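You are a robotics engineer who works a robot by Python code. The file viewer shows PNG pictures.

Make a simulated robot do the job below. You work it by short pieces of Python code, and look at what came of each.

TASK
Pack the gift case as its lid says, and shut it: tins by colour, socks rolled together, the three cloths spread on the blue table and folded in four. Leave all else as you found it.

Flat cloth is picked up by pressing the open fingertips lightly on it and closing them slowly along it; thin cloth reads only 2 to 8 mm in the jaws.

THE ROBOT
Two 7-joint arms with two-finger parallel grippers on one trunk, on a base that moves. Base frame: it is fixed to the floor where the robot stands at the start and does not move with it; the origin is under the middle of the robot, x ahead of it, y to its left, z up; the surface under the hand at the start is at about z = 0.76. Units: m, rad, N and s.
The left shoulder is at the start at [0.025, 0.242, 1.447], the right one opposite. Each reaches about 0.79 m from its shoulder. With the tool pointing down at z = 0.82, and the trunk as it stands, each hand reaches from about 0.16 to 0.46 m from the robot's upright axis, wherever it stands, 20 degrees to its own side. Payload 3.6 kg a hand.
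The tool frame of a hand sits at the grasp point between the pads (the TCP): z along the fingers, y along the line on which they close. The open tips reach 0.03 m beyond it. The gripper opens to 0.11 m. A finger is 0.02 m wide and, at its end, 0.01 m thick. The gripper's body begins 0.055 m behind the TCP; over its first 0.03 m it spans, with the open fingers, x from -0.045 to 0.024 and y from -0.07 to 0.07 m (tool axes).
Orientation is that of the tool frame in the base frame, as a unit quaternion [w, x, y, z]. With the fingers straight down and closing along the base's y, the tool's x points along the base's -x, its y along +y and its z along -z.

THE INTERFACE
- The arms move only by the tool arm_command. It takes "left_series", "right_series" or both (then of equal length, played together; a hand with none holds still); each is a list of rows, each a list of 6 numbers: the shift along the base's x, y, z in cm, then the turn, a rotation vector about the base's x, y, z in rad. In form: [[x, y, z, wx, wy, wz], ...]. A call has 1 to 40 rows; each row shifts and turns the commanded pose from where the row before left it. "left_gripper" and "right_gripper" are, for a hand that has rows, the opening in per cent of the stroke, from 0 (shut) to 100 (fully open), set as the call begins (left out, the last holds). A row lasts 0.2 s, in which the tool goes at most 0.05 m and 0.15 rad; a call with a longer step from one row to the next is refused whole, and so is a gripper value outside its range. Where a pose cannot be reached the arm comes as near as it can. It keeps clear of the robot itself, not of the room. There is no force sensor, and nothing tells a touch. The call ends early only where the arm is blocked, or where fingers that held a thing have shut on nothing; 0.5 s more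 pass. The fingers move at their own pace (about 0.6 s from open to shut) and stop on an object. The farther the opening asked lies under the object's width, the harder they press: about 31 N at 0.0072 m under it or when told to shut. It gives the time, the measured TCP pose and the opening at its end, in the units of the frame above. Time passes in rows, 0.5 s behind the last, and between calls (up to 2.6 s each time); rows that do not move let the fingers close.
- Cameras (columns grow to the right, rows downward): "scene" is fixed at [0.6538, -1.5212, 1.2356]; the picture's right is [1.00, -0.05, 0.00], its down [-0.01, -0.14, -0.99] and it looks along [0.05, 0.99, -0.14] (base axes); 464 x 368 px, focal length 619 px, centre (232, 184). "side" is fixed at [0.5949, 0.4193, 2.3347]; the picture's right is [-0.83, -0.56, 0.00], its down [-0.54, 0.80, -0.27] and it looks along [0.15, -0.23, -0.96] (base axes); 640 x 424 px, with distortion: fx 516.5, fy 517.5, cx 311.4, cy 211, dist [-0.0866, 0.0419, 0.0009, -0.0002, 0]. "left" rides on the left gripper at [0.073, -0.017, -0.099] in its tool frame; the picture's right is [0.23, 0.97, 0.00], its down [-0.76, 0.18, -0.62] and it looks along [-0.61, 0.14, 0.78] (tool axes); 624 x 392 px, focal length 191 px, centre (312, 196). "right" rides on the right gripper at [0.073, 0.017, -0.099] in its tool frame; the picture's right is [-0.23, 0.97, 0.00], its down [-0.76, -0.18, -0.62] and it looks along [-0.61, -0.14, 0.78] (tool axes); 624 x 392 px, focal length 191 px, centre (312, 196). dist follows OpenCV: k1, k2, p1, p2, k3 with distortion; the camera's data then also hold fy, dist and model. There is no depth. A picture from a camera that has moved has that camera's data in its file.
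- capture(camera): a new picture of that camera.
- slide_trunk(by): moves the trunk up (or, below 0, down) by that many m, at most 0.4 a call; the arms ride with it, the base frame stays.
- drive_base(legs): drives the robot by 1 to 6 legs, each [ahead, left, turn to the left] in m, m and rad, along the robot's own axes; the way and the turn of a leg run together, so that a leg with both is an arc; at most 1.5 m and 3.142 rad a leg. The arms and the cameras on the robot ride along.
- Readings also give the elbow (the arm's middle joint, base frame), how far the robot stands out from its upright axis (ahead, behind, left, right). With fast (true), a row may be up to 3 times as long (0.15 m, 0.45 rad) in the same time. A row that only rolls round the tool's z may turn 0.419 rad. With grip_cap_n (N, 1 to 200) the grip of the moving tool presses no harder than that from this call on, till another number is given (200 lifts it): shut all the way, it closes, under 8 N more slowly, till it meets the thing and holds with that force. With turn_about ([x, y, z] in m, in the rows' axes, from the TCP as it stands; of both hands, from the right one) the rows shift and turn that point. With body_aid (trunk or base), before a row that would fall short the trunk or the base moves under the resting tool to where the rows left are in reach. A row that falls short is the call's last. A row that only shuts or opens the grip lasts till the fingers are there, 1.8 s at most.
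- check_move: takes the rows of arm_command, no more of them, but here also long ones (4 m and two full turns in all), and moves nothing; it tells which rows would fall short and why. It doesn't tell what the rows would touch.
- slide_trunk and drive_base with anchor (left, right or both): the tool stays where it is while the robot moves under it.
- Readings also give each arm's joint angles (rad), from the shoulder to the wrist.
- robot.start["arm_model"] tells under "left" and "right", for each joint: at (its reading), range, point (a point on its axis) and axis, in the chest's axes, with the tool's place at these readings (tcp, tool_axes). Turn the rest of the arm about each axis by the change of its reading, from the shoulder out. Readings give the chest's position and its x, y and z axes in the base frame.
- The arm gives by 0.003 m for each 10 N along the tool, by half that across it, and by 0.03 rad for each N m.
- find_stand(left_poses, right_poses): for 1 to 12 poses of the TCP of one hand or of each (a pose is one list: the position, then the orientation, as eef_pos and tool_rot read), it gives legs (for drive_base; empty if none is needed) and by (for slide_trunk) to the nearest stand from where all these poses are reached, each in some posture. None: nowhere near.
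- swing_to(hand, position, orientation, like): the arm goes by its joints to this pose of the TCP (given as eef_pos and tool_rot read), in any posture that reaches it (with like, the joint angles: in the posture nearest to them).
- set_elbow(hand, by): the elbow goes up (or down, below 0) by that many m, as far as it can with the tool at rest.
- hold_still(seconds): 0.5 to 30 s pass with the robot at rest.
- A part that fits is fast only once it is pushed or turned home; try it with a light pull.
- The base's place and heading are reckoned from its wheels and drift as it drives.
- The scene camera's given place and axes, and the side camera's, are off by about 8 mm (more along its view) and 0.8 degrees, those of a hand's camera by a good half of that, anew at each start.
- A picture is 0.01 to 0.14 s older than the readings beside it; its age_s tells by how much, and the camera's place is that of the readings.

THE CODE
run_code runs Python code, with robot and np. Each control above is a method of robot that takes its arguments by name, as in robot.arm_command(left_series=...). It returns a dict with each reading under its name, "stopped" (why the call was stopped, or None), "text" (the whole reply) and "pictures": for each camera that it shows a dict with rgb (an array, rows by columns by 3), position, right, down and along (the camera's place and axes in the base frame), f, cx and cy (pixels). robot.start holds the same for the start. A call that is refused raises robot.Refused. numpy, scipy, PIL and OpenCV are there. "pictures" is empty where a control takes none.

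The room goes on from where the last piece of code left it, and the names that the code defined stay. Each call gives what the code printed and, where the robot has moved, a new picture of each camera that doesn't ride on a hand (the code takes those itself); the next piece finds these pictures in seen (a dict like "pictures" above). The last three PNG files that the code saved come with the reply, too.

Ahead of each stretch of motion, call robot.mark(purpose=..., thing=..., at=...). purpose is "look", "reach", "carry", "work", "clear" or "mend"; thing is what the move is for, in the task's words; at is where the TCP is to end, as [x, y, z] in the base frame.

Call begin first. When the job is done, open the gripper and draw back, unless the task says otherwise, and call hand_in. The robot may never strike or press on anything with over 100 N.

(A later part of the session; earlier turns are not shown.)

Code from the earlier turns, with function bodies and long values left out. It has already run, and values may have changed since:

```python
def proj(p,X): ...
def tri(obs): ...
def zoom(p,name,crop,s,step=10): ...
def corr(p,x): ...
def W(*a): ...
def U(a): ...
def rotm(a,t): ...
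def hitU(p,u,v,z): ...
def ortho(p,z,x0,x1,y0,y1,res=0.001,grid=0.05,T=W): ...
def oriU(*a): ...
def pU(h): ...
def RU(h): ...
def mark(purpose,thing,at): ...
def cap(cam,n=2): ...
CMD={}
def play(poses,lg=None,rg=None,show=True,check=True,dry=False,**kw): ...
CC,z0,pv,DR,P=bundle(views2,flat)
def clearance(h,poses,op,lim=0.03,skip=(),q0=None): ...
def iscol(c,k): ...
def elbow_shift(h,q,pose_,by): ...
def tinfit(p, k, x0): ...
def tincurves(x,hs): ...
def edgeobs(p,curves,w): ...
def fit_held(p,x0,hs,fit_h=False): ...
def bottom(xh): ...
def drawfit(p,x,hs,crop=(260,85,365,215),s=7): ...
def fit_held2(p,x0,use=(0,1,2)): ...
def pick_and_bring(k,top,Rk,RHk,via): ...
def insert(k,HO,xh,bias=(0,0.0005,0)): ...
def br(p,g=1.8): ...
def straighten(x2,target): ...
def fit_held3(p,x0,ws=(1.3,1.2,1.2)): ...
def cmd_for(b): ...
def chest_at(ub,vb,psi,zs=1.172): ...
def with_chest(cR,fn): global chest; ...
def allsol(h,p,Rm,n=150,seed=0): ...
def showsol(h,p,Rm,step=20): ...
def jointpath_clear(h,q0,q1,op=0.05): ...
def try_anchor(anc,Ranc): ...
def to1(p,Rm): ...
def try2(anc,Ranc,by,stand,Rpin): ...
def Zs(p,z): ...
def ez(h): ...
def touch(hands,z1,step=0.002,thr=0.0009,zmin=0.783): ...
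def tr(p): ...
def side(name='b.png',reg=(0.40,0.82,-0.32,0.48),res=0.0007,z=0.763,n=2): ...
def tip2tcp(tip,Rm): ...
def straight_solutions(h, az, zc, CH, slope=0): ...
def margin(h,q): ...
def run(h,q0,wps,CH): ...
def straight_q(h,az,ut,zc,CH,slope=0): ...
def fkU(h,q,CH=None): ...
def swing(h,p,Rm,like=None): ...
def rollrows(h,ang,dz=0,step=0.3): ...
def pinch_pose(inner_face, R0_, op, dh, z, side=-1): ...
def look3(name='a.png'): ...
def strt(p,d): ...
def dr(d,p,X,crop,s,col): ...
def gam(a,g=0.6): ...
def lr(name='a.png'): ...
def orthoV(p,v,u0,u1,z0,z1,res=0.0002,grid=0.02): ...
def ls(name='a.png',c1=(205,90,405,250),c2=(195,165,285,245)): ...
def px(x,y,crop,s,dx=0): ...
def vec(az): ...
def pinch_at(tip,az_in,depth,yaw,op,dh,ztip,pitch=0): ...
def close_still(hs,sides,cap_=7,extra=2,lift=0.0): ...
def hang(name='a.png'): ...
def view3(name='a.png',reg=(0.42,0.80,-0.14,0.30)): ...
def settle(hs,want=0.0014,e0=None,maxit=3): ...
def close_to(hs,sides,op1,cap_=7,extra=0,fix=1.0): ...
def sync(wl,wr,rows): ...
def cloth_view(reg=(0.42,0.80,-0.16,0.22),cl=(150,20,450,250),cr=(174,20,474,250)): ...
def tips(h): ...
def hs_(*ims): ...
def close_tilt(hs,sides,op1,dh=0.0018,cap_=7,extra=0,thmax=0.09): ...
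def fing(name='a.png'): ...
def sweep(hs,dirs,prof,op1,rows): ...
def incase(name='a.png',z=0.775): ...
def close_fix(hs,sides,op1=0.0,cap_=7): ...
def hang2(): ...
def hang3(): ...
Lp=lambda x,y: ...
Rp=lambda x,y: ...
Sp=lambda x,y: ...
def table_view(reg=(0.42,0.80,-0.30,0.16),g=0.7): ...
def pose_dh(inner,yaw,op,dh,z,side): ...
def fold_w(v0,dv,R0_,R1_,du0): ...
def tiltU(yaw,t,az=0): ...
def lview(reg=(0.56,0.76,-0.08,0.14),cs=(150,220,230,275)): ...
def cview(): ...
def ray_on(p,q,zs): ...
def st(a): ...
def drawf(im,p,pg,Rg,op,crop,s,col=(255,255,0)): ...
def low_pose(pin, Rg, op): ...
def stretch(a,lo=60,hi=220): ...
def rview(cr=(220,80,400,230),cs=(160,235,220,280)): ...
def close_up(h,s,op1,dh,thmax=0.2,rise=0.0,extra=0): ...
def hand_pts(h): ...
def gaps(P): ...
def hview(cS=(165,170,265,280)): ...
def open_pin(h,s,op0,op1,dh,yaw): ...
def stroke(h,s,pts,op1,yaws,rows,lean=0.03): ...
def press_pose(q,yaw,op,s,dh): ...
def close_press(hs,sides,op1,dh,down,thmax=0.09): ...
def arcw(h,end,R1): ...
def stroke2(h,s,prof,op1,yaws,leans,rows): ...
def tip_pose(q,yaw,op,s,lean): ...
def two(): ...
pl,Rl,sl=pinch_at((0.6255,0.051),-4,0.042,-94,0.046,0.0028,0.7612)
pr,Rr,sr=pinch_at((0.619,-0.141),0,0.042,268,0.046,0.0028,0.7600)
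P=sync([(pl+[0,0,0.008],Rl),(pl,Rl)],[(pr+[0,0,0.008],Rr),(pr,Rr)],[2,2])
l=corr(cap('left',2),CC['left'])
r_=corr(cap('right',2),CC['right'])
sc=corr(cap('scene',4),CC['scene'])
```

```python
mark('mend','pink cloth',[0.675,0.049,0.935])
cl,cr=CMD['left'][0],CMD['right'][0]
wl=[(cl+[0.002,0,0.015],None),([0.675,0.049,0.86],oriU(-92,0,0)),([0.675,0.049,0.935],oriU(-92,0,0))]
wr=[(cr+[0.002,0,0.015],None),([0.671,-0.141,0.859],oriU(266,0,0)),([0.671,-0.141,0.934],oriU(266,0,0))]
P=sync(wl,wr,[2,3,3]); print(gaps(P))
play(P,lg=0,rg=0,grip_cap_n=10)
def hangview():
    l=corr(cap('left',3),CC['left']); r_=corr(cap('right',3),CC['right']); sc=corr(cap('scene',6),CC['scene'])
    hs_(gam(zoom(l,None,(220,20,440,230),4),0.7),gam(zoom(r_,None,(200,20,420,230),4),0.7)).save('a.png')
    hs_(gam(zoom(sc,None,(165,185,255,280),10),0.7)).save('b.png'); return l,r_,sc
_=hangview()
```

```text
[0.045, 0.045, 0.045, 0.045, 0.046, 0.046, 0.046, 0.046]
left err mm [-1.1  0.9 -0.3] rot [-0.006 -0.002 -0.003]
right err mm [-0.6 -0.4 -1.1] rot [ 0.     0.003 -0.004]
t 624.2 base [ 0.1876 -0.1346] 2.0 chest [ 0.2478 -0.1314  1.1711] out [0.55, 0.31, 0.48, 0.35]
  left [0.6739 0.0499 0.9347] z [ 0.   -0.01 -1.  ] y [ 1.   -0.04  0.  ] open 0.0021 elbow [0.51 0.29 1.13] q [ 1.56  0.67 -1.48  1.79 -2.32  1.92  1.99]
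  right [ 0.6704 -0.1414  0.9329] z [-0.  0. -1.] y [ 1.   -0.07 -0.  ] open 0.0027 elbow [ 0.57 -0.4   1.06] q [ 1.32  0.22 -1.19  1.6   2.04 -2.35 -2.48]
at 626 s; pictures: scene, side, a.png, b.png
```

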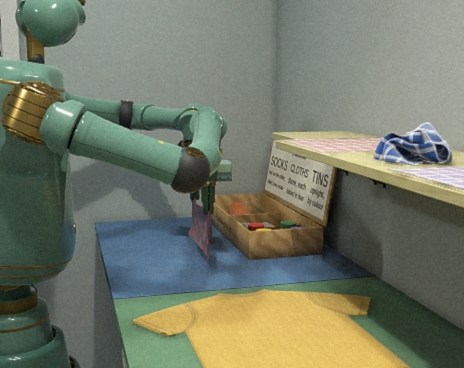

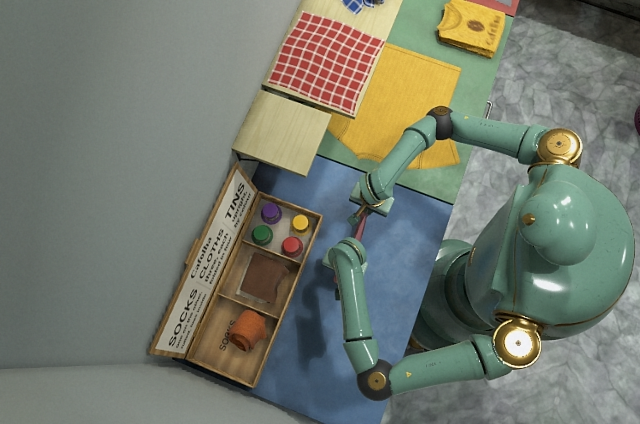

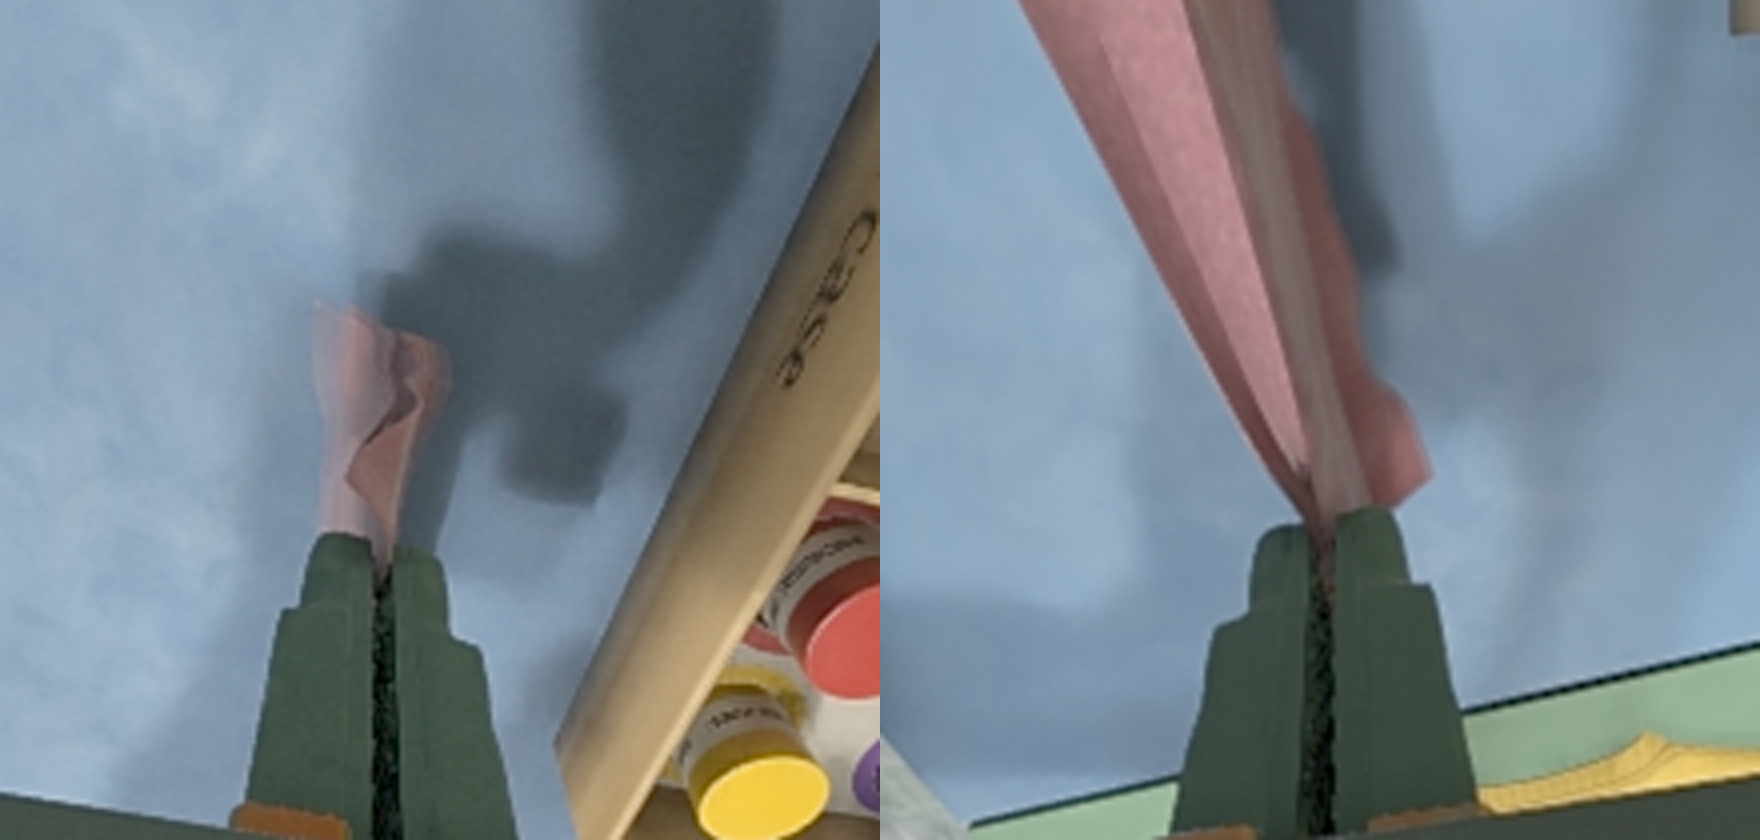

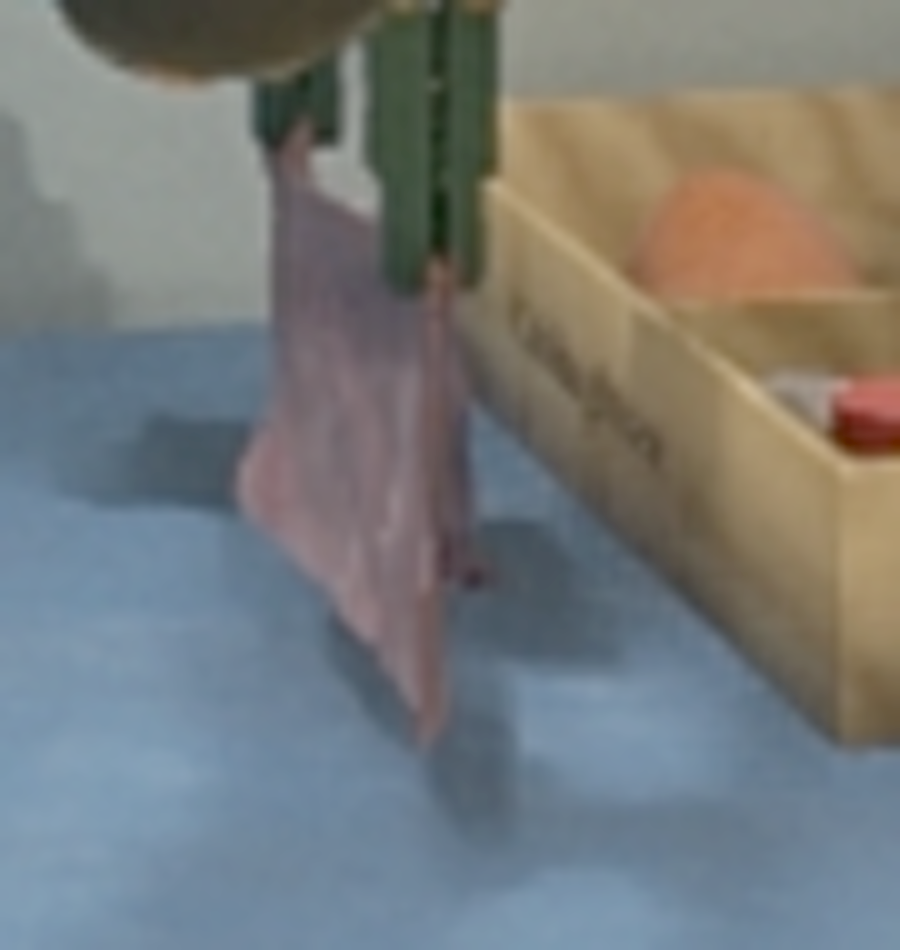

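```python
l=corr(cap('left',6),CC['left']); r_=corr(cap('right',6),CC['right']); sc=corr(cap('scene',16),CC['scene']); sd=corr(cap('side',8),CC['side'])
hs_(stretch(zoom(l,None,(285,85,345,165),12)),stretch(zoom(r_,None,(250,0,350,160),6))).save('a.png')
hs_(stretch(zoom(sc,None,(183,200,223,265),16)),stretch(zoom(sd,None,(320,190,390,310),8))).save('b.png')
for z in (0.905,0.81,0.79,0.77): print(z,[np.round((proj(sc,W(np.array([0.671,v,z])))[0]+0.5-[183,200])*16) for v in (-0.168,-0.05,0.078)])
```

```text
0.905 [array([484., 250.]), array([316., 103.]), array([159., -36.])]
0.81 [array([486., 845.]), array([320., 659.]), array([163., 484.])]
0.79 [array([486., 969.]), array([320., 775.]), array([164., 592.])]
0.77 [array([ 486., 1092.]), array([321., 890.]), array([165., 700.])]
at 626 s; pictures: a.png, b.png
```

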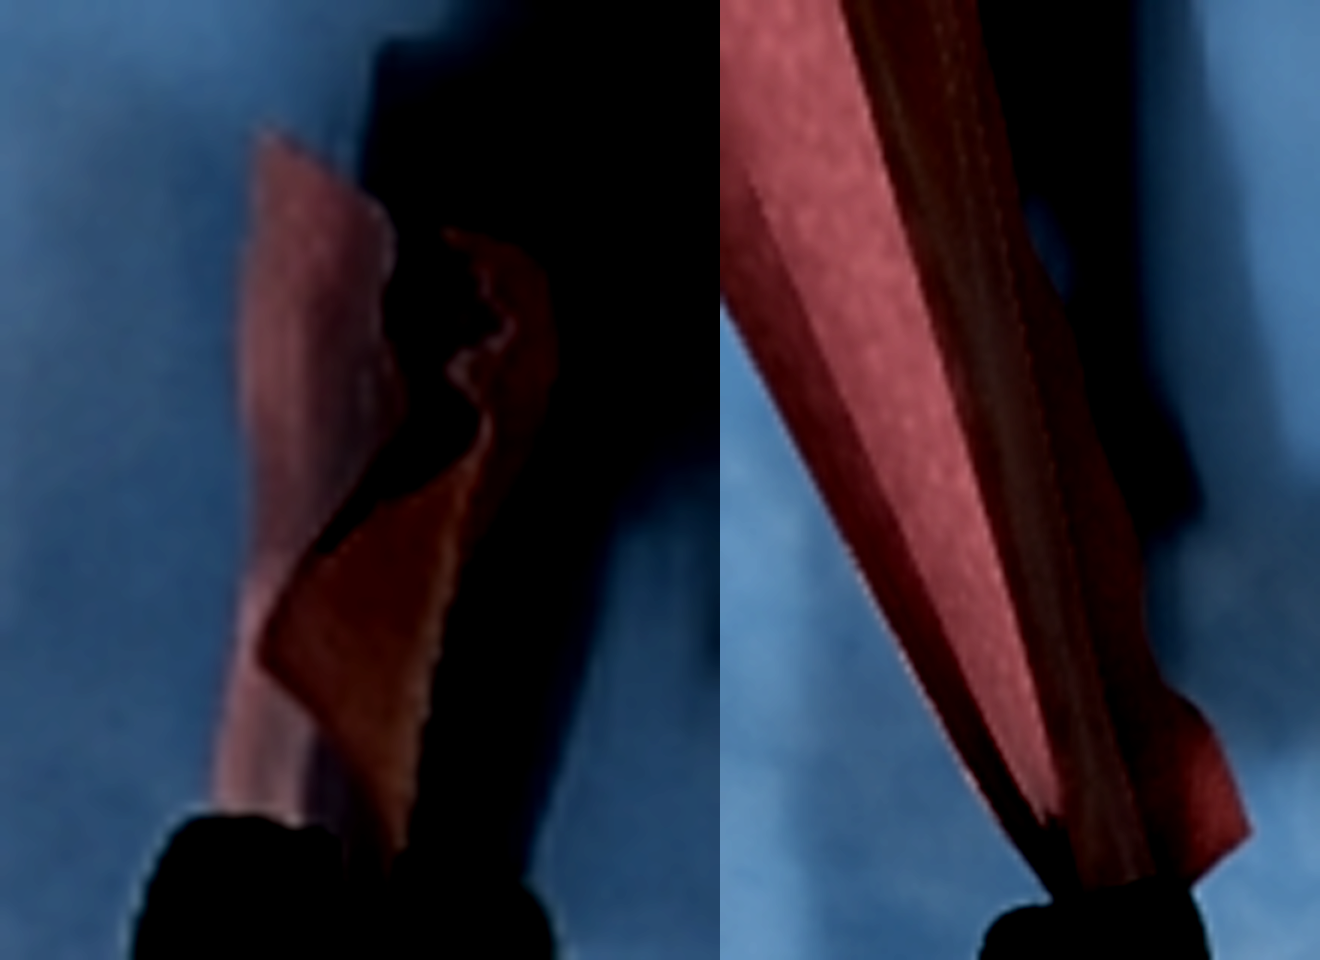

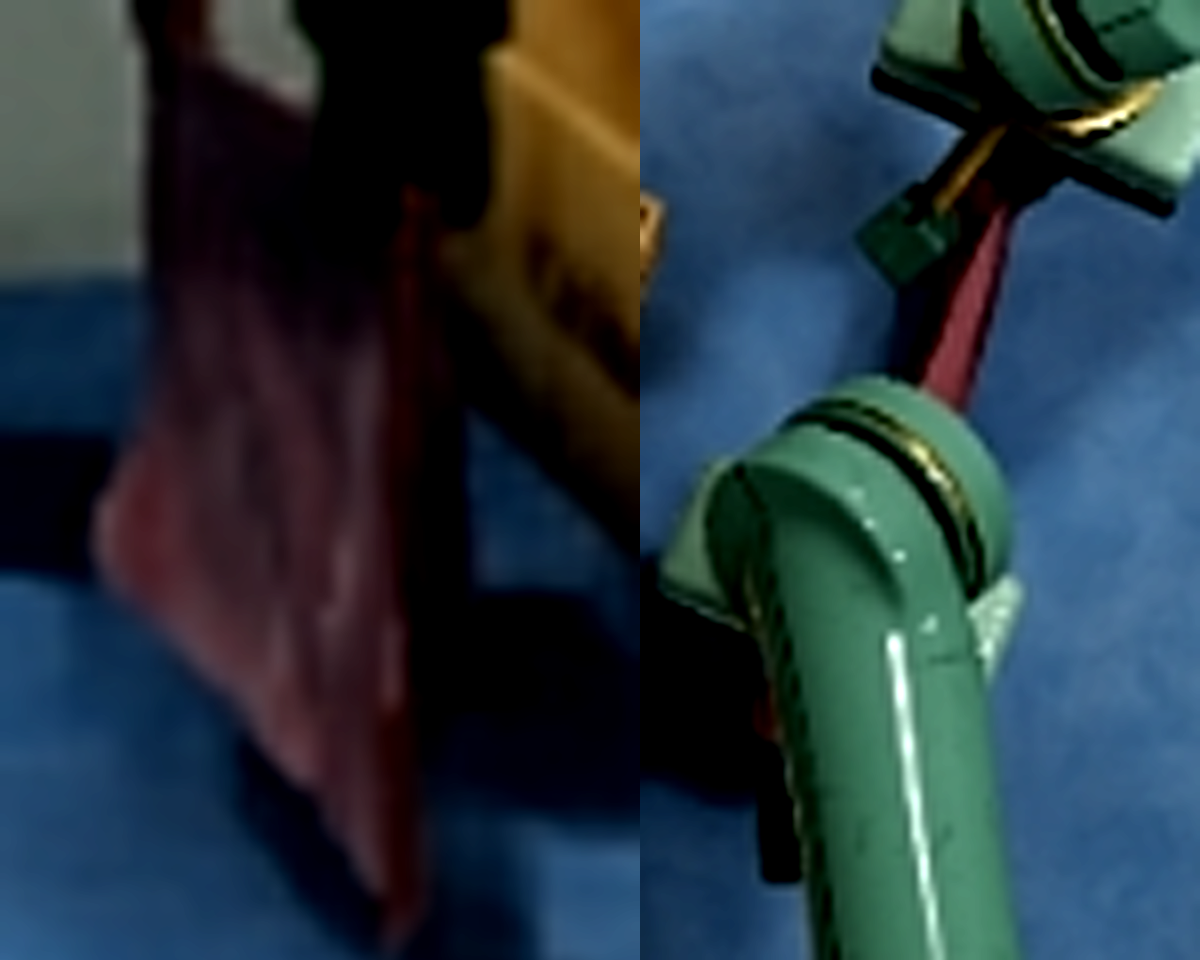

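```python
def tone(a,lo=0,hi=150,g=0.8):
    a=np.asarray(a,float); return (255*np.clip((a-lo)/(hi-lo),0,1)**g).astype(np.uint8)
hs_(tone(zoom(l,None,(285,85,345,165),12),20,150),tone(zoom(r_,None,(250,0,350,160),6),20,150)).save('a.png')
hs_(tone(zoom(sc,None,(183,200,223,265),16),30,150),tone(zoom(r_,None,(150,0,400,200),4),20,170)).save('b.png')
print(U(l['position']),U(r_['position']))
```

```text
[0.6603 0.1237 1.0342] [ 0.6925 -0.0764  1.0305]
at 626 s; pictures: a.png, b.png
```

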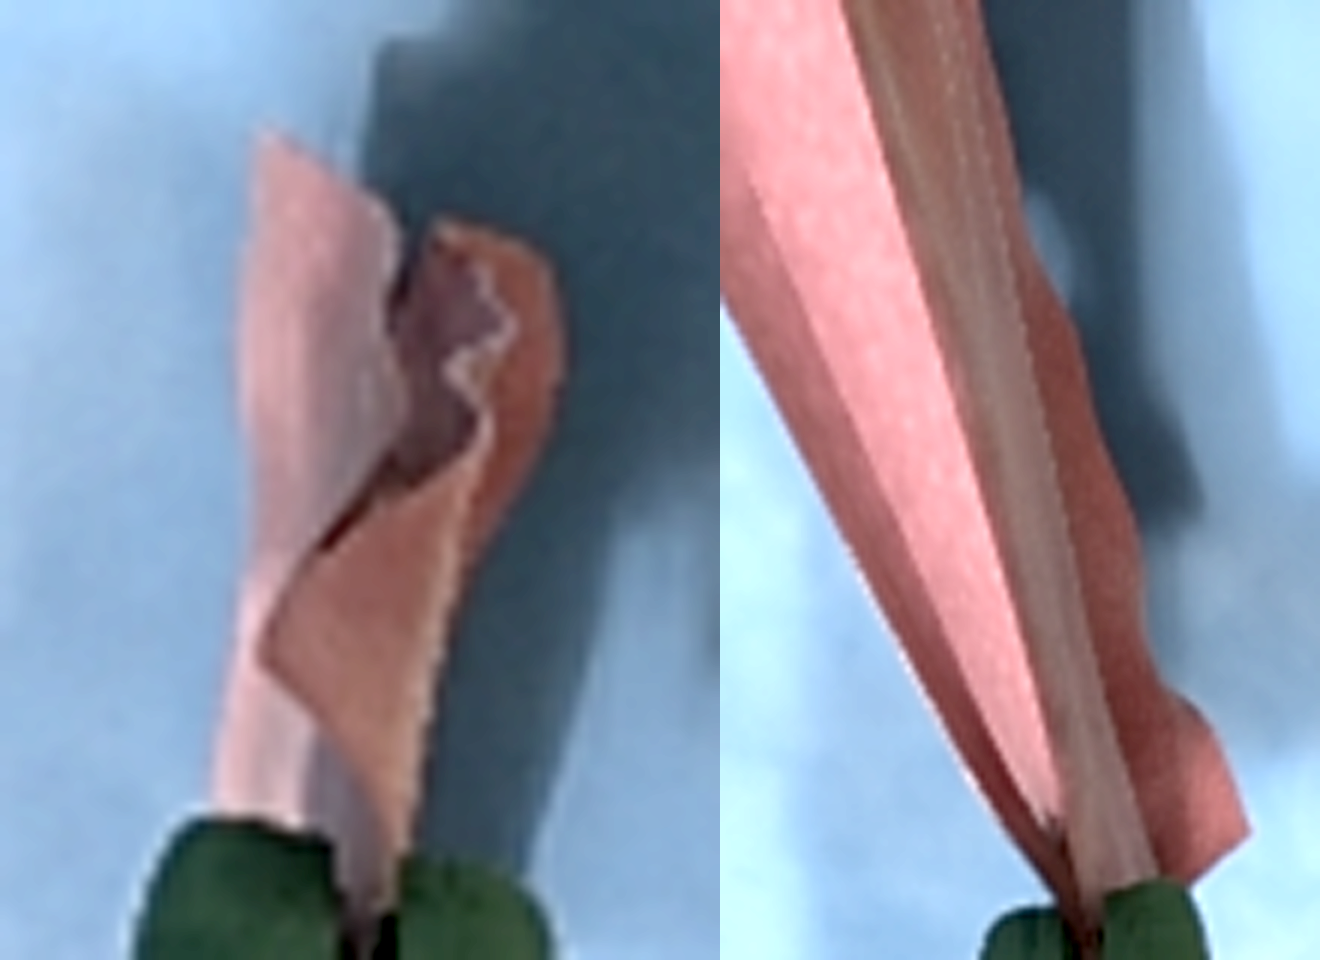

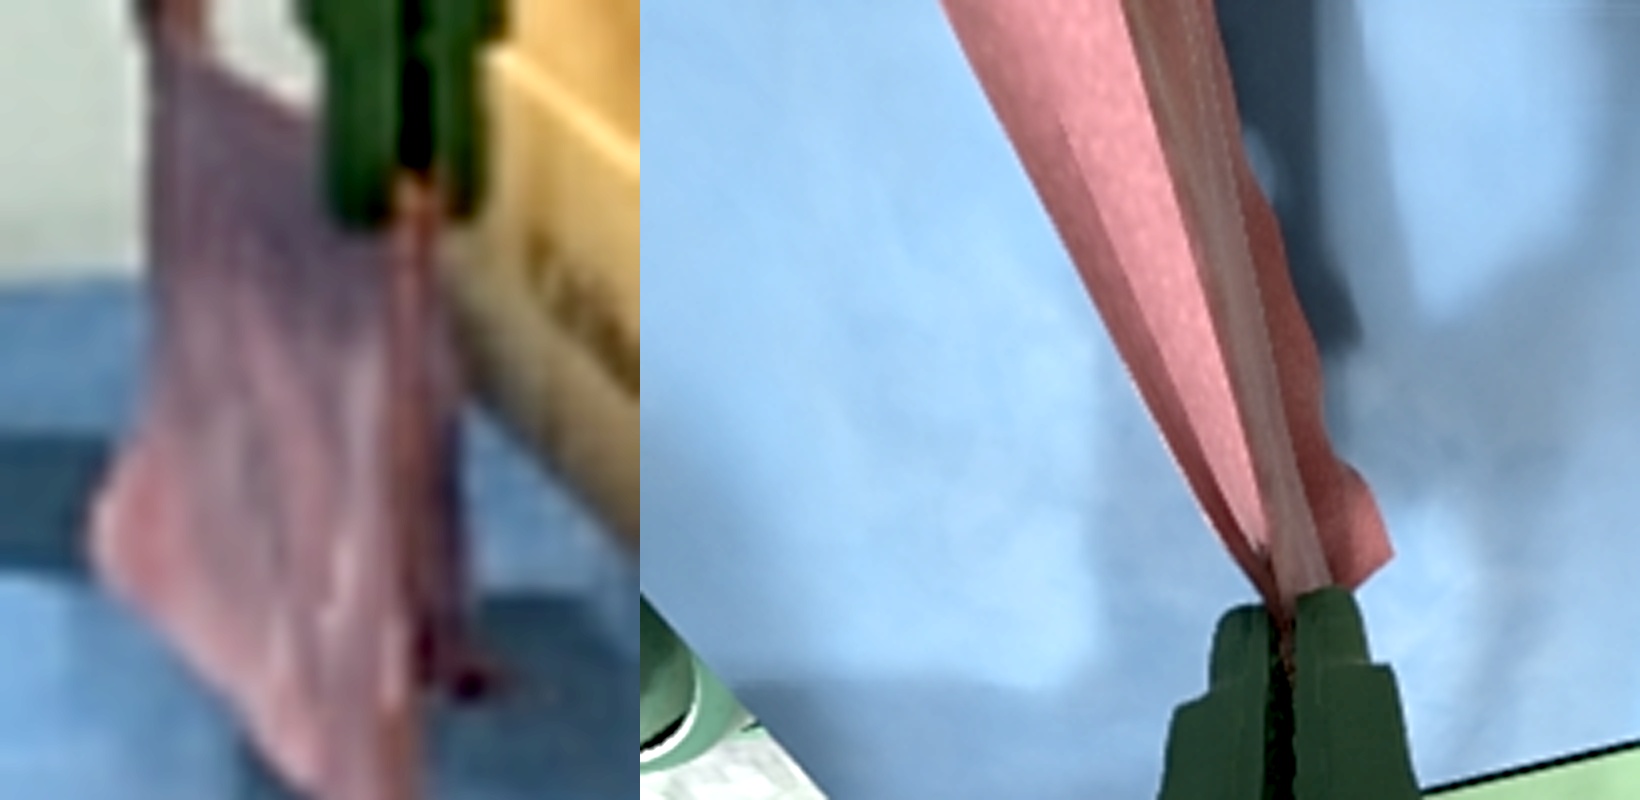

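```python
X,e=tri([(r_,*px(1250,830,(250,0),6,720)),(sc,*px(510,675,(183,200),16))]); print(U(X).round(4),e)
for z in (0.79,0.81,0.83):
    print(z,'left bottom corner',hitU(l,*px(268,125,(285,85),12),z),'left top corner',hitU(l,*px(440,220,(285,85),12),z),hitU(l,*px(555,270,(285,85),12),z), 'right',hitU(r_,*px(1200,705,(250,0),6,720),z),hitU(r_,*px(1140,540,(250,0),6,720),z),hitU(r_,*px(1065,320,(250,0),6,720),z))
X,e=tri([(l,*px(268,125,(285,85),12)),(sc,*px(92,540,(183,200),16))]); print(U(X).round(4),e)
print(np.round((proj(sc,W(pU('right')+[0,0,-0.03]))[0]+0.5-[183,200])*16))
```

```text
[ 0.6865 -0.1567  0.8343] [0.0086, 0.0086]
0.79 left bottom corner [0.6622 0.0761 0.79  ] left top corner [0.6802 0.071  0.79  ] [0.6924 0.0687 0.79  ] right [ 0.6914 -0.149   0.79  ] [ 0.6878 -0.1171  0.79  ] [ 0.6847 -0.0819  0.79  ]
0.81 left bottom corner [0.6621 0.08   0.81  ] left top corner [0.6786 0.0753 0.81  ] [0.6898 0.0732 0.81  ] right [ 0.6914 -0.143   0.81  ] [ 0.6882 -0.1137  0.81  ] [ 0.6853 -0.0814  0.81  ]
0.83 left bottom corner [0.6619 0.0839 0.83  ] left top corner [0.677  0.0796 0.83  ] [0.6872 0.0777 0.83  ] right [ 0.6915 -0.137   0.83  ] [ 0.6886 -0.1103  0.83  ] [ 0.686 -0.081  0.83 ]
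[0.6601 0.0785 0.8003] [0.0021, 0.0021]
[440. 228.]
at 626 s; pictures: none, as the robot has not moved
```

```python
hs_(tone(zoom(sc,None,(60,205,160,368),6),10,190,0.7),tone(zoom(sc,None,(85,215,125,305),11),10,190,0.7)).save('a.png')
for q in [(0.414,0.46,0.76),(0.414,0.08,0.76),(0.414,-0.17,0.76),(0.414,-0.30,0.76),(0.414,-0.30,0.73),(0.414,-0.05,0.73),(0.414,-0.05,0.76)]:
    print(q,np.round((proj(sc,W(np.array(q)))[0]+0.5-[60,205])*6))
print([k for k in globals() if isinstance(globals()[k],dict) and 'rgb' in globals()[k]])
print(robot.start['pictures'].keys())
ps=robot.start['pictures']
hs_(*[gam(np.asarray(ps[k]['rgb']),0.7) for k in ps if k in('left','right')]).save('b.png')
```

```text
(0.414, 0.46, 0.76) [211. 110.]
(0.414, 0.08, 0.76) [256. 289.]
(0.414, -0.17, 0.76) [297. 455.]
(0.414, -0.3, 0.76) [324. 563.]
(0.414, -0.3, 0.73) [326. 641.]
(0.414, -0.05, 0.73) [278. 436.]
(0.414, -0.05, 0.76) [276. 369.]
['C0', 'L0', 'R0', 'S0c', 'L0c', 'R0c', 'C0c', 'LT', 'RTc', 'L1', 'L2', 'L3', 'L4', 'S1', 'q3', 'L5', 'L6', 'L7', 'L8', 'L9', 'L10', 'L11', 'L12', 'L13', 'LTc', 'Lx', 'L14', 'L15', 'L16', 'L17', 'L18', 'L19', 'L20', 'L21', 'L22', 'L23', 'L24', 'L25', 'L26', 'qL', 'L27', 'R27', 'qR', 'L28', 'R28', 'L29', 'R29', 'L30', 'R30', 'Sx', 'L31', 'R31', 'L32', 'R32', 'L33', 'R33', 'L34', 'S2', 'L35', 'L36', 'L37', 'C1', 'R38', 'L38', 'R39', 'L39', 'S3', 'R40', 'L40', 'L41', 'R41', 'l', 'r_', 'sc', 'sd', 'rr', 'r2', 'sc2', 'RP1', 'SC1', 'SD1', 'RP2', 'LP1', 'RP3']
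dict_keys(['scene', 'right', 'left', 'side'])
at 626 s; pictures: a.png, b.png
```

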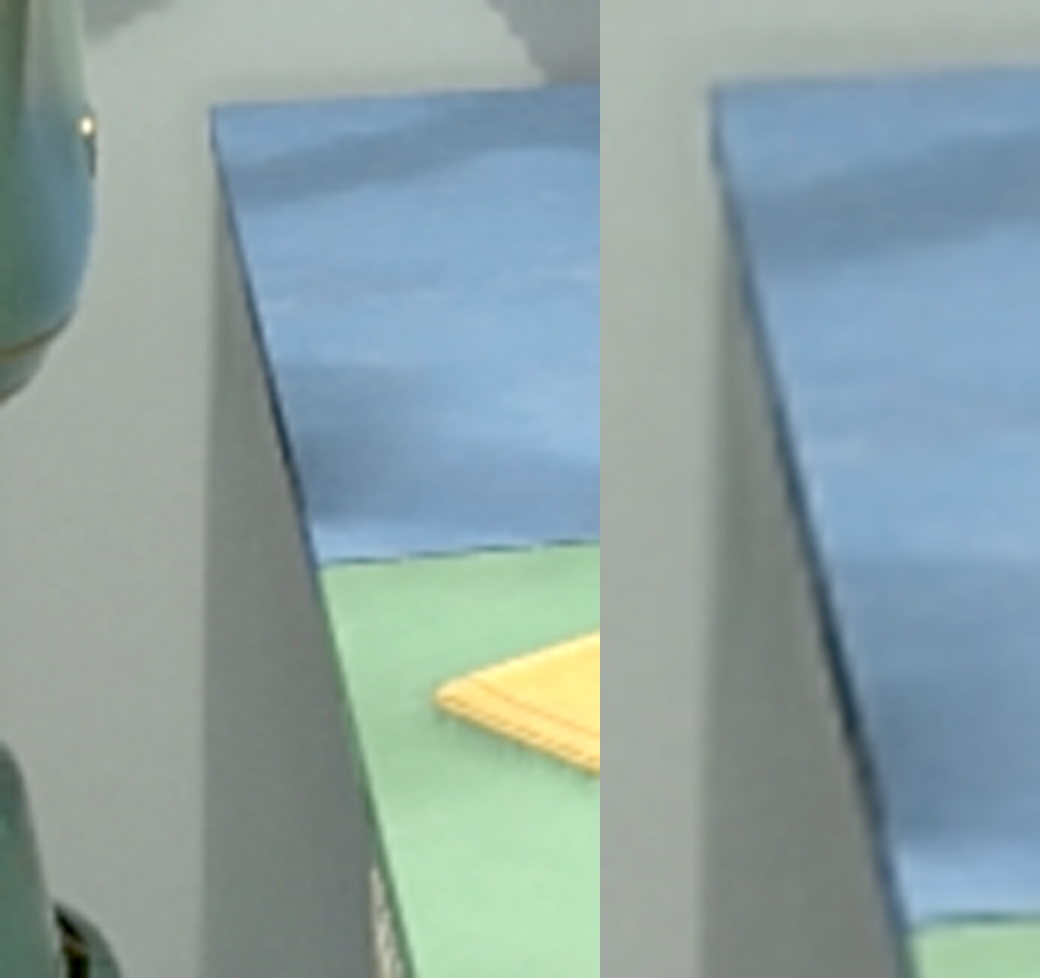

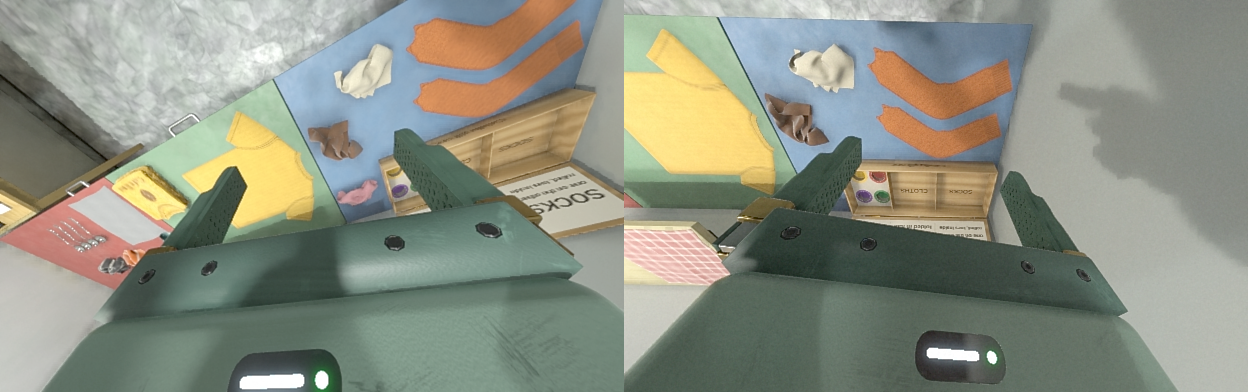

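```python
def tipP(u,v,z,yaw,lean):
    """pose with the shut fingertips at (u,v,z); lean>0: tips point toward -u"""
    R1=rotm([0,1,0],lean)@oriU(yaw,0,0); return (np.array([u,v,z])-R1@np.array([0,0,0.03]),R1)
print(tipP(0.4,0,0.8,-92,0.35)[1][:,2])
vl,vr=0.0505,-0.1425
wl=[tipP(0.56,vl,0.908,-92,0.12),tipP(0.44,vl,0.905,-93,0.3),tipP(0.398,vl,0.89,-93,0.35)]
wr=[tipP(0.56,vr,0.907,267,0.12),tipP(0.44,vr,0.904,267,0.3),tipP(0.398,vr,0.889,267,0.35)]
P=sync(wl,wr,[4,4,3]); print(gaps(P))
Pf=sync(wl+[tipP(0.398,vl,0.774,-93,0.35),tipP(0.422,vl,0.774,-93,0.35),tipP(0.424,vl,0.82,-93,0.35),tipP(0.55,vl,0.80,-93,0.35),tipP(0.66,vl,0.772,-93,0.2)],wr+[tipP(0.398,vr,0.773,267,0.35),tipP(0.422,vr,0.773,267,0.35),tipP(0.424,vr,0.819,267,0.35),tipP(0.55,vr,0.80,267,0.35),tipP(0.66,vr,0.772,262,0.2)],[4,4,3,4,2,4,5,5])
play(Pf,dry=True); print(min(gaps(Pf)))
for h in Pf:
    x=clearance(h,Pf[h],0.003); print([np.round(y[2][3],2).tolist() for y in x][::5])
```

```text
[-0.3429  0.     -0.9394]
[0.046, 0.047, 0.048, 0.048, 0.048, 0.048, 0.048, 0.048, 0.048, 0.048, 0.048]
CHECK 31 rows: left hand would fall short: row 11 (row 11: joint 4 at its end (1 is at the shoulder); short by 0.015 m and 0.017 rad; another posture of the arm reaches the last pose; with body_aid the robot looks for a place from which the rows are in reach)
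right hand would fall short: row 10, 11 (row 10: the arm would meet the robot's body; short by 0.004 m and 0.0 rad; another posture of the arm reaches the last pose; with body_aid the robot looks for a place from which the rows are in reach)
0.046
left 31 rows; ik err 0.0058 end q [ 1.34  0.54 -1.56  1.47 -2.29  1.78  1.87] elbow [0.51 0.26 1.06] {('table', 'hand'): (0.011, 30)}
[[0.51, 0.3, 1.13], [0.47, 0.33, 1.11], [0.46, 0.34, 1.08], [0.43, 0.33, 1.03], [0.45, 0.33, 1.05], [0.49, 0.3, 1.06], [0.51, 0.26, 1.06]]
right 31 rows; ik err 0.0 end q [ 1.08  0.12 -1.14  1.27  1.78 -2.17 -2.79] elbow [ 0.53 -0.37  0.99] {('table', 'hand'): (0.01, 16)}
[[0.57, -0.41, 1.06], [0.56, -0.42, 1.06], [0.55, -0.41, 1.02], [0.49, -0.43, 0.94], [0.52, -0.43, 0.98], [0.53, -0.41, 0.99], [0.53, -0.37, 0.99]]
at 626 s; pictures: scene, side
```

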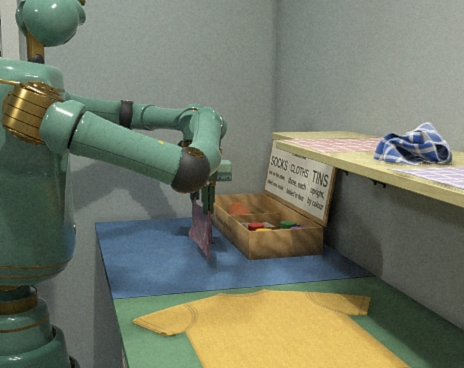

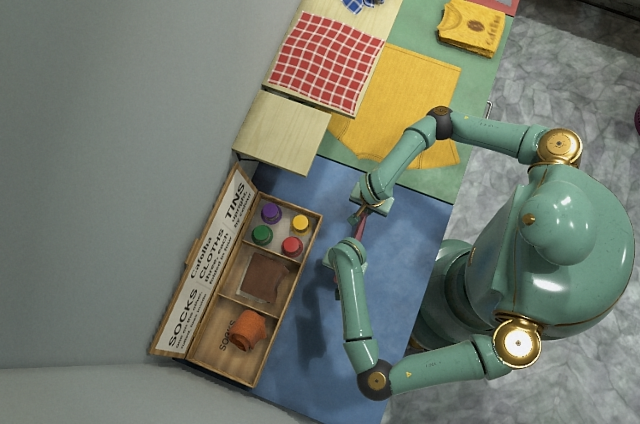

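```python
for ln,zt in ((0.5,0.875),(0.6,0.875),(0.7,0.875)):
    wl=[tipP(0.56,vl,0.895,-92,ln*0.4),tipP(0.45,vl,0.882,-93,ln*0.9),tipP(0.398,vl,zt,-93,ln)]
    wr=[tipP(0.56,vr,0.894,267,ln*0.4),tipP(0.45,vr,0.881,267,ln*0.9),tipP(0.398,vr,zt-0.001,267,ln)]
    Pf=sync(wl+[tipP(0.398,vl,0.776,-93,ln),tipP(0.422,vl,0.776,-93,ln),tipP(0.424,vl,0.82,-93,ln),tipP(0.55,vl,0.80,-93,0.4),tipP(0.66,vl,0.772,-93,0.2)],wr+[tipP(0.398,vr,0.775,267,ln),tipP(0.422,vr,0.775,267,ln),tipP(0.424,vr,0.819,267,ln),tipP(0.55,vr,0.80,267,0.4),tipP(0.66,vr,0.772,262,0.2)],[4,4,3,4,2,4,5,5])
    print(ln); play(Pf,dry=True); print(min(gaps(Pf)))
    for h in Pf:
        x=clearance(h,Pf[h],0.003); print([np.round(y[2][3],2).tolist() for y in x][::5])
```

```text
0.5
CHECK 31 rows: every row is in reach
0.046
left 31 rows; ik err 0.0 end q [ 1.34  0.54 -1.56  1.47 -2.28  1.77  1.87] elbow [0.51 0.26 1.06] {('table', 'hand'): (0.011, 30)}
[[0.51, 0.3, 1.12], [0.48, 0.32, 1.1], [0.45, 0.34, 1.07], [0.44, 0.32, 1.03], [0.45, 0.33, 1.05], [0.49, 0.29, 1.06], [0.51, 0.26, 1.06]]
right 31 rows; ik err 0.0 end q [ 1.07  0.12 -1.13  1.27  1.78 -2.18 -2.78] elbow [ 0.53 -0.37  0.99] {('table', 'hand'): (0.01, 15)}
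[[0.57, -0.41, 1.06], [0.56, -0.43, 1.04], [0.54, -0.42, 1.0], [0.48, -0.43, 0.94], [0.51, -0.43, 0.97], [0.53, -0.41, 0.99], [0.53, -0.37, 0.99]]
0.6
CHECK 31 rows: every row is in reach
0.046
left 31 rows; ik err 0.0 end q [ 1.34  0.54 -1.56  1.47 -2.28  1.77  1.87] elbow [0.51 0.26 1.06] {('table', 'hand'): (0.01, 15)}
[[0.51, 0.3, 1.12], [0.48, 0.32, 1.1], [0.46, 0.33, 1.07], [0.45, 0.32, 1.03], [0.46, 0.32, 1.05], [0.49, 0.29, 1.06], [0.51, 0.26, 1.06]]
right 31 rows; ik err 0.0 end q [ 1.07  0.12 -1.13  1.27  1.78 -2.19 -2.78] elbow [ 0.53 -0.37  0.99] {('table', 'hand'): (0.009, 15)}
[[0.57, -0.41, 1.06], [0.56, -0.43, 1.04], [0.53, -0.43, 1.0], [0.48, -0.43, 0.94], [0.51, -0.43, 0.97], [0.53, -0.41, 0.99], [0.53, -0.37, 0.99]]
0.7
CHECK 31 rows: every row is in reach
0.046
left 31 rows; ik err 0.0 end q [ 1.34  0.54 -1.56  1.47 -2.28  1.77  1.87] elbow [0.51 0.26 1.06] {('table', 'hand'): (0.009, 15)}
[[0.51, 0.29, 1.12], [0.48, 0.32, 1.1], [0.46, 0.33, 1.06], [0.45, 0.31, 1.02], [0.46, 0.31, 1.05], [0.49, 0.29, 1.06], [0.51, 0.26, 1.06]]
right 31 rows; ik err 0.0 end q [ 1.07  0.12 -1.12  1.27  1.78 -2.19 -2.78] elbow [ 0.53 -0.37  0.98] {('table', 'hand'): (0.008, 15)}
[[0.57, -0.41, 1.06], [0.55, -0.42, 1.04], [0.53, -0.43, 0.99], [0.48, -0.42, 0.94], [0.51, -0.43, 0.97], [0.53, -0.41, 0.98], [0.53, -0.37, 0.98]]
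at 626 s; pictures: scene, side
```

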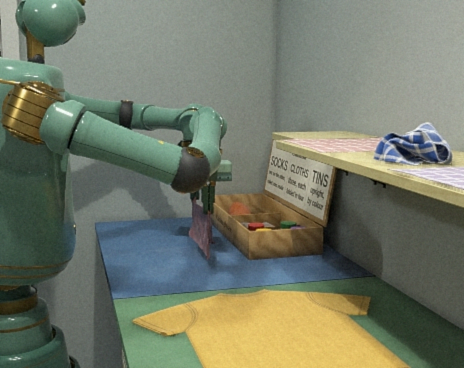

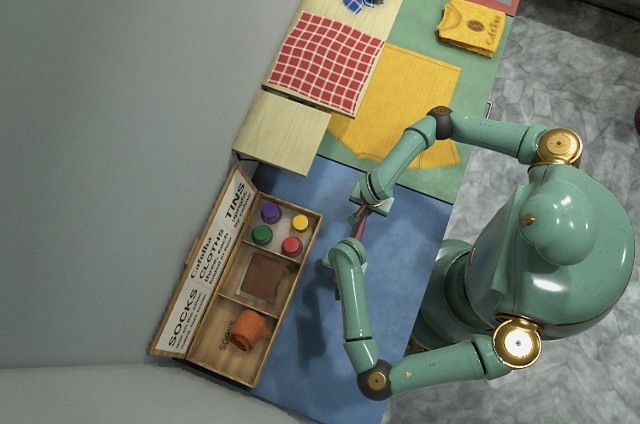

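```python
ln=0.5
wl=[tipP(0.56,vl,0.895,-92,ln*0.4),tipP(0.45,vl,0.882,-93,ln*0.9),tipP(0.400,vl,0.875,-93,ln)]
wr=[tipP(0.56,vr,0.894,267,ln*0.4),tipP(0.45,vr,0.881,267,ln*0.9),tipP(0.400,vr,0.874,267,ln)]
P=sync(wl,wr,[4,4,4])
mark('mend','pink cloth',wl[-1][0])
play(P)
def edgeview():
    l=corr(cap('left',3),CC['left']); r_=corr(cap('right',3),CC['right']); sc=corr(cap('scene',8),CC['scene'])
    hs_(gam(zoom(l,None,(200,20,420,230),4),0.7),gam(zoom(r_,None,(200,20,420,230),4),0.7)).save('a.png')
    hs_(tone(zoom(sc,None,(70,205,160,320),9),10,190,0.7)).save('b.png'); return l,r_,sc
l,r_,sc=edgeview()
```

```text
left err mm [0.2 0.8 0.4] rot [ 0.001 -0.001  0.002]
right err mm [-0.5 -0.3 -0.6] rot [ 0.001 -0.001  0.001]
t 628.8 base [ 0.1876 -0.1346] 2.0 chest [ 0.2478 -0.1314  1.1709] out [0.41, 0.31, 0.52, 0.37]
  left [0.4146 0.0513 0.9017] z [-0.48  0.   -0.88] y [ 0.88 -0.05 -0.48] open 0.0021 elbow [0.45 0.34 1.07] q [ 1.28  0.87 -1.5   2.4  -2.13  2.    2.37]
  right [ 0.4139 -0.1428  0.8997] z [-0.48  0.   -0.88] y [ 0.88 -0.05 -0.48] open 0.0027 elbow [ 0.54 -0.42  1.  ] q [ 1.15  0.28 -1.41  2.14  2.3  -2.12 -2.05]
at 630 s; pictures: scene, side, a.png, b.png
```

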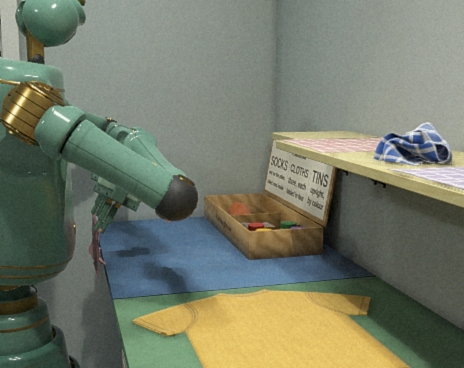

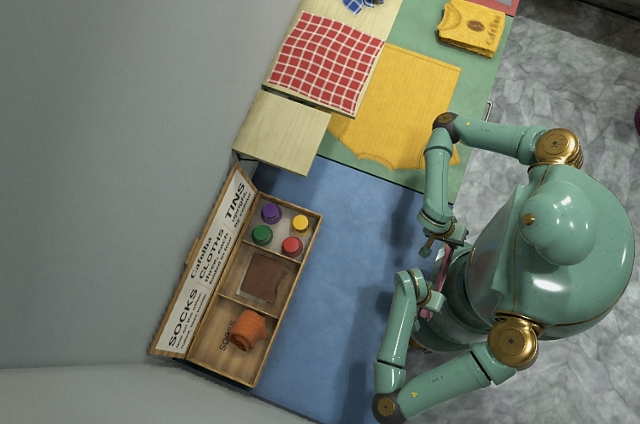

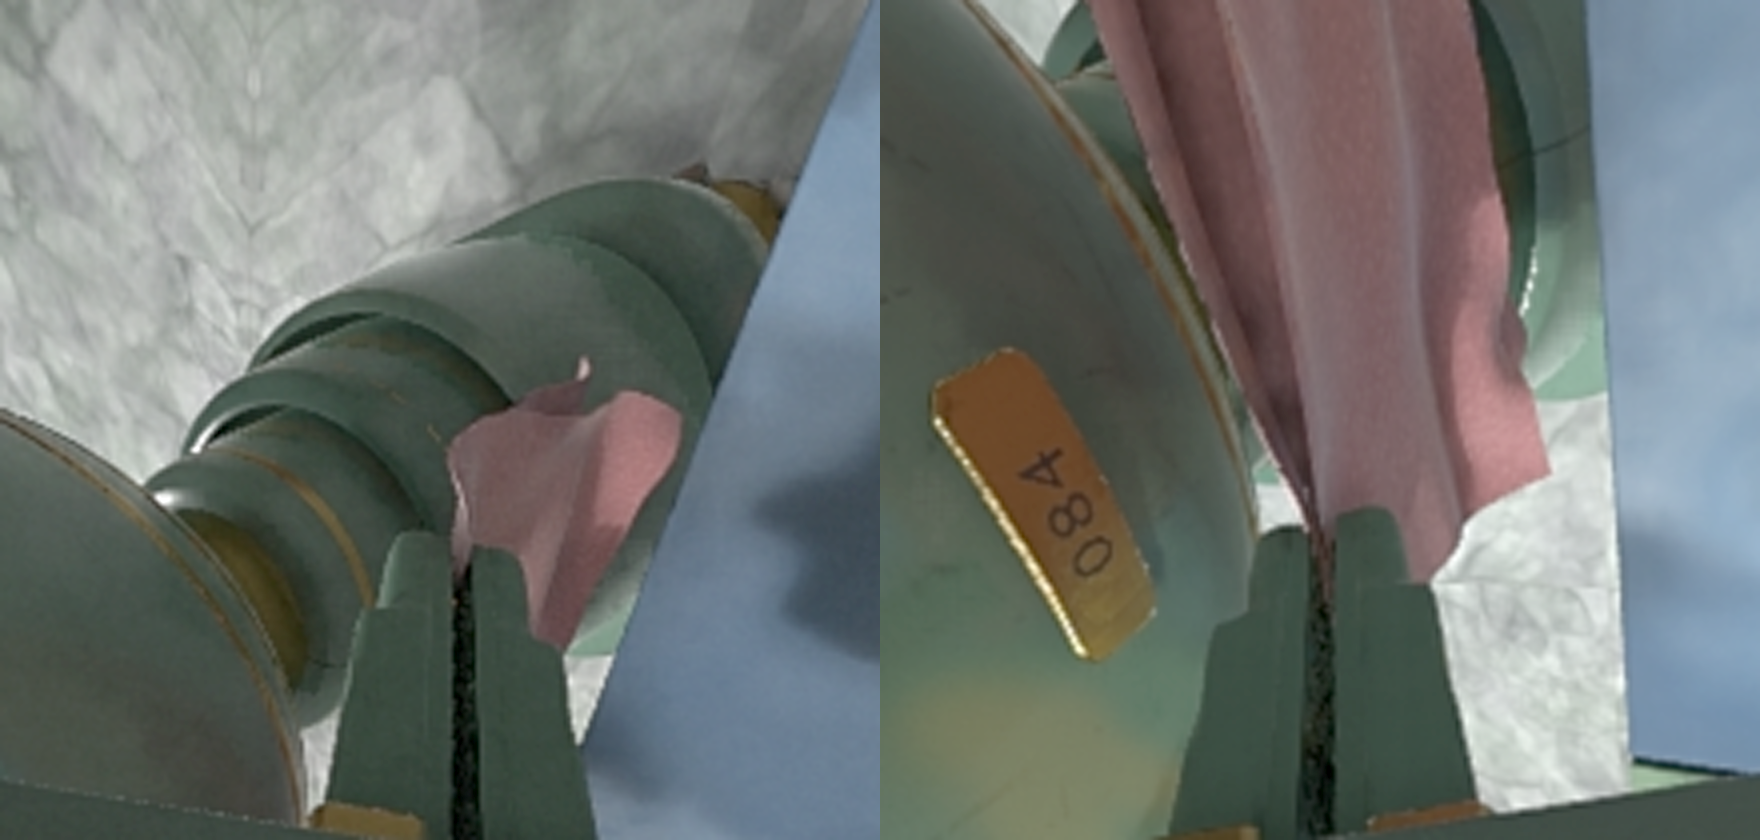

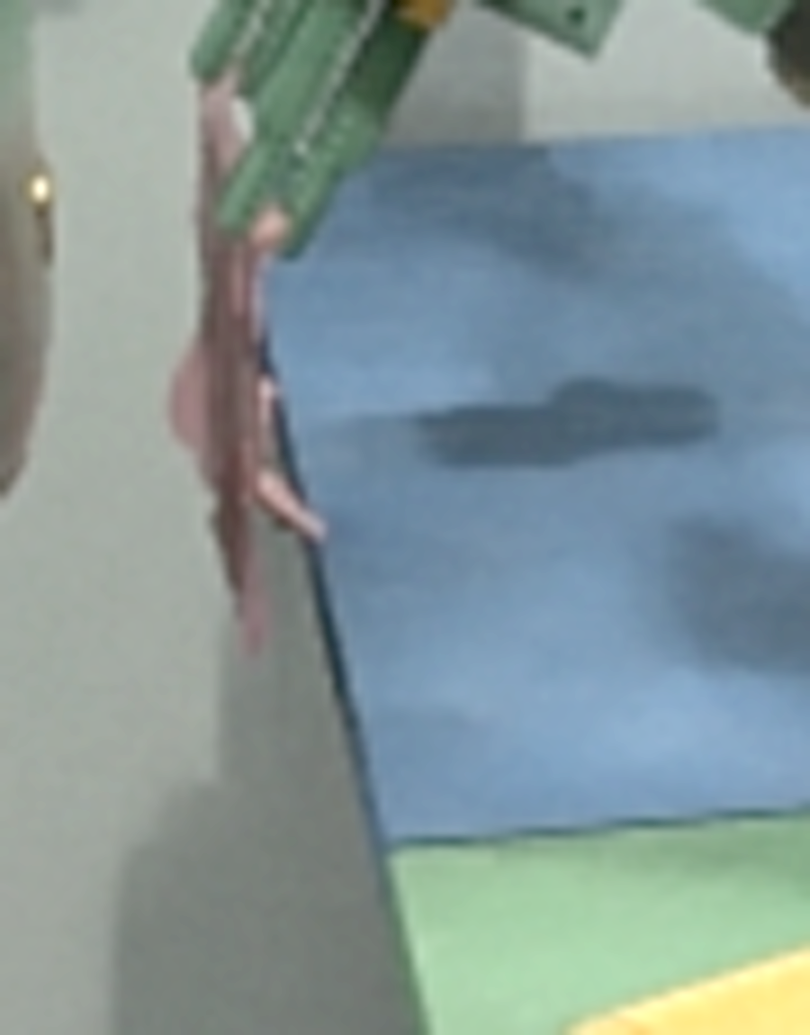

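```python
wl=[tipP(0.394,vl,0.86,-93,ln),tipP(0.394,vl,0.82,-93,ln),tipP(0.41,vl,0.80,-93,ln),tipP(0.45,vl,0.787,-93,ln)]
wr=[tipP(0.397,vr,0.859,267,ln),tipP(0.397,vr,0.819,267,ln),tipP(0.41,vr,0.799,267,ln),tipP(0.45,vr,0.786,267,ln)]
P=sync(wl,wr,[1,2,2,3])
mark('mend','pink cloth',wl[-1][0])
play(P)
l,r_,sc=edgeview()
```

```text
left err mm [-0.3  0.8  0.4] rot [-0.001  0.002  0.003]
right err mm [-0.5 -0.3 -0.4] rot [-0.001 -0.002  0.001]
t 631.8 base [ 0.1876 -0.1346] 2.0 chest [ 0.2477 -0.1315  1.171 ] out [0.43, 0.31, 0.5, 0.36]
  left [0.4641 0.0513 0.8137] z [-0.48 -0.   -0.88] y [ 0.88 -0.05 -0.48] open 0.0021 elbow [0.46 0.32 1.04] q [ 1.19  0.78 -1.6   2.08 -2.23  1.88  2.18]
  right [ 0.4639 -0.1428  0.8119] z [-0.48 -0.   -0.88] y [ 0.88 -0.05 -0.48] open 0.0027 elbow [ 0.5  -0.43  0.96] q [ 0.96  0.29 -1.36  1.85  2.11 -2.17 -2.36]
at 632 s; pictures: scene, side, a.png, b.png
```

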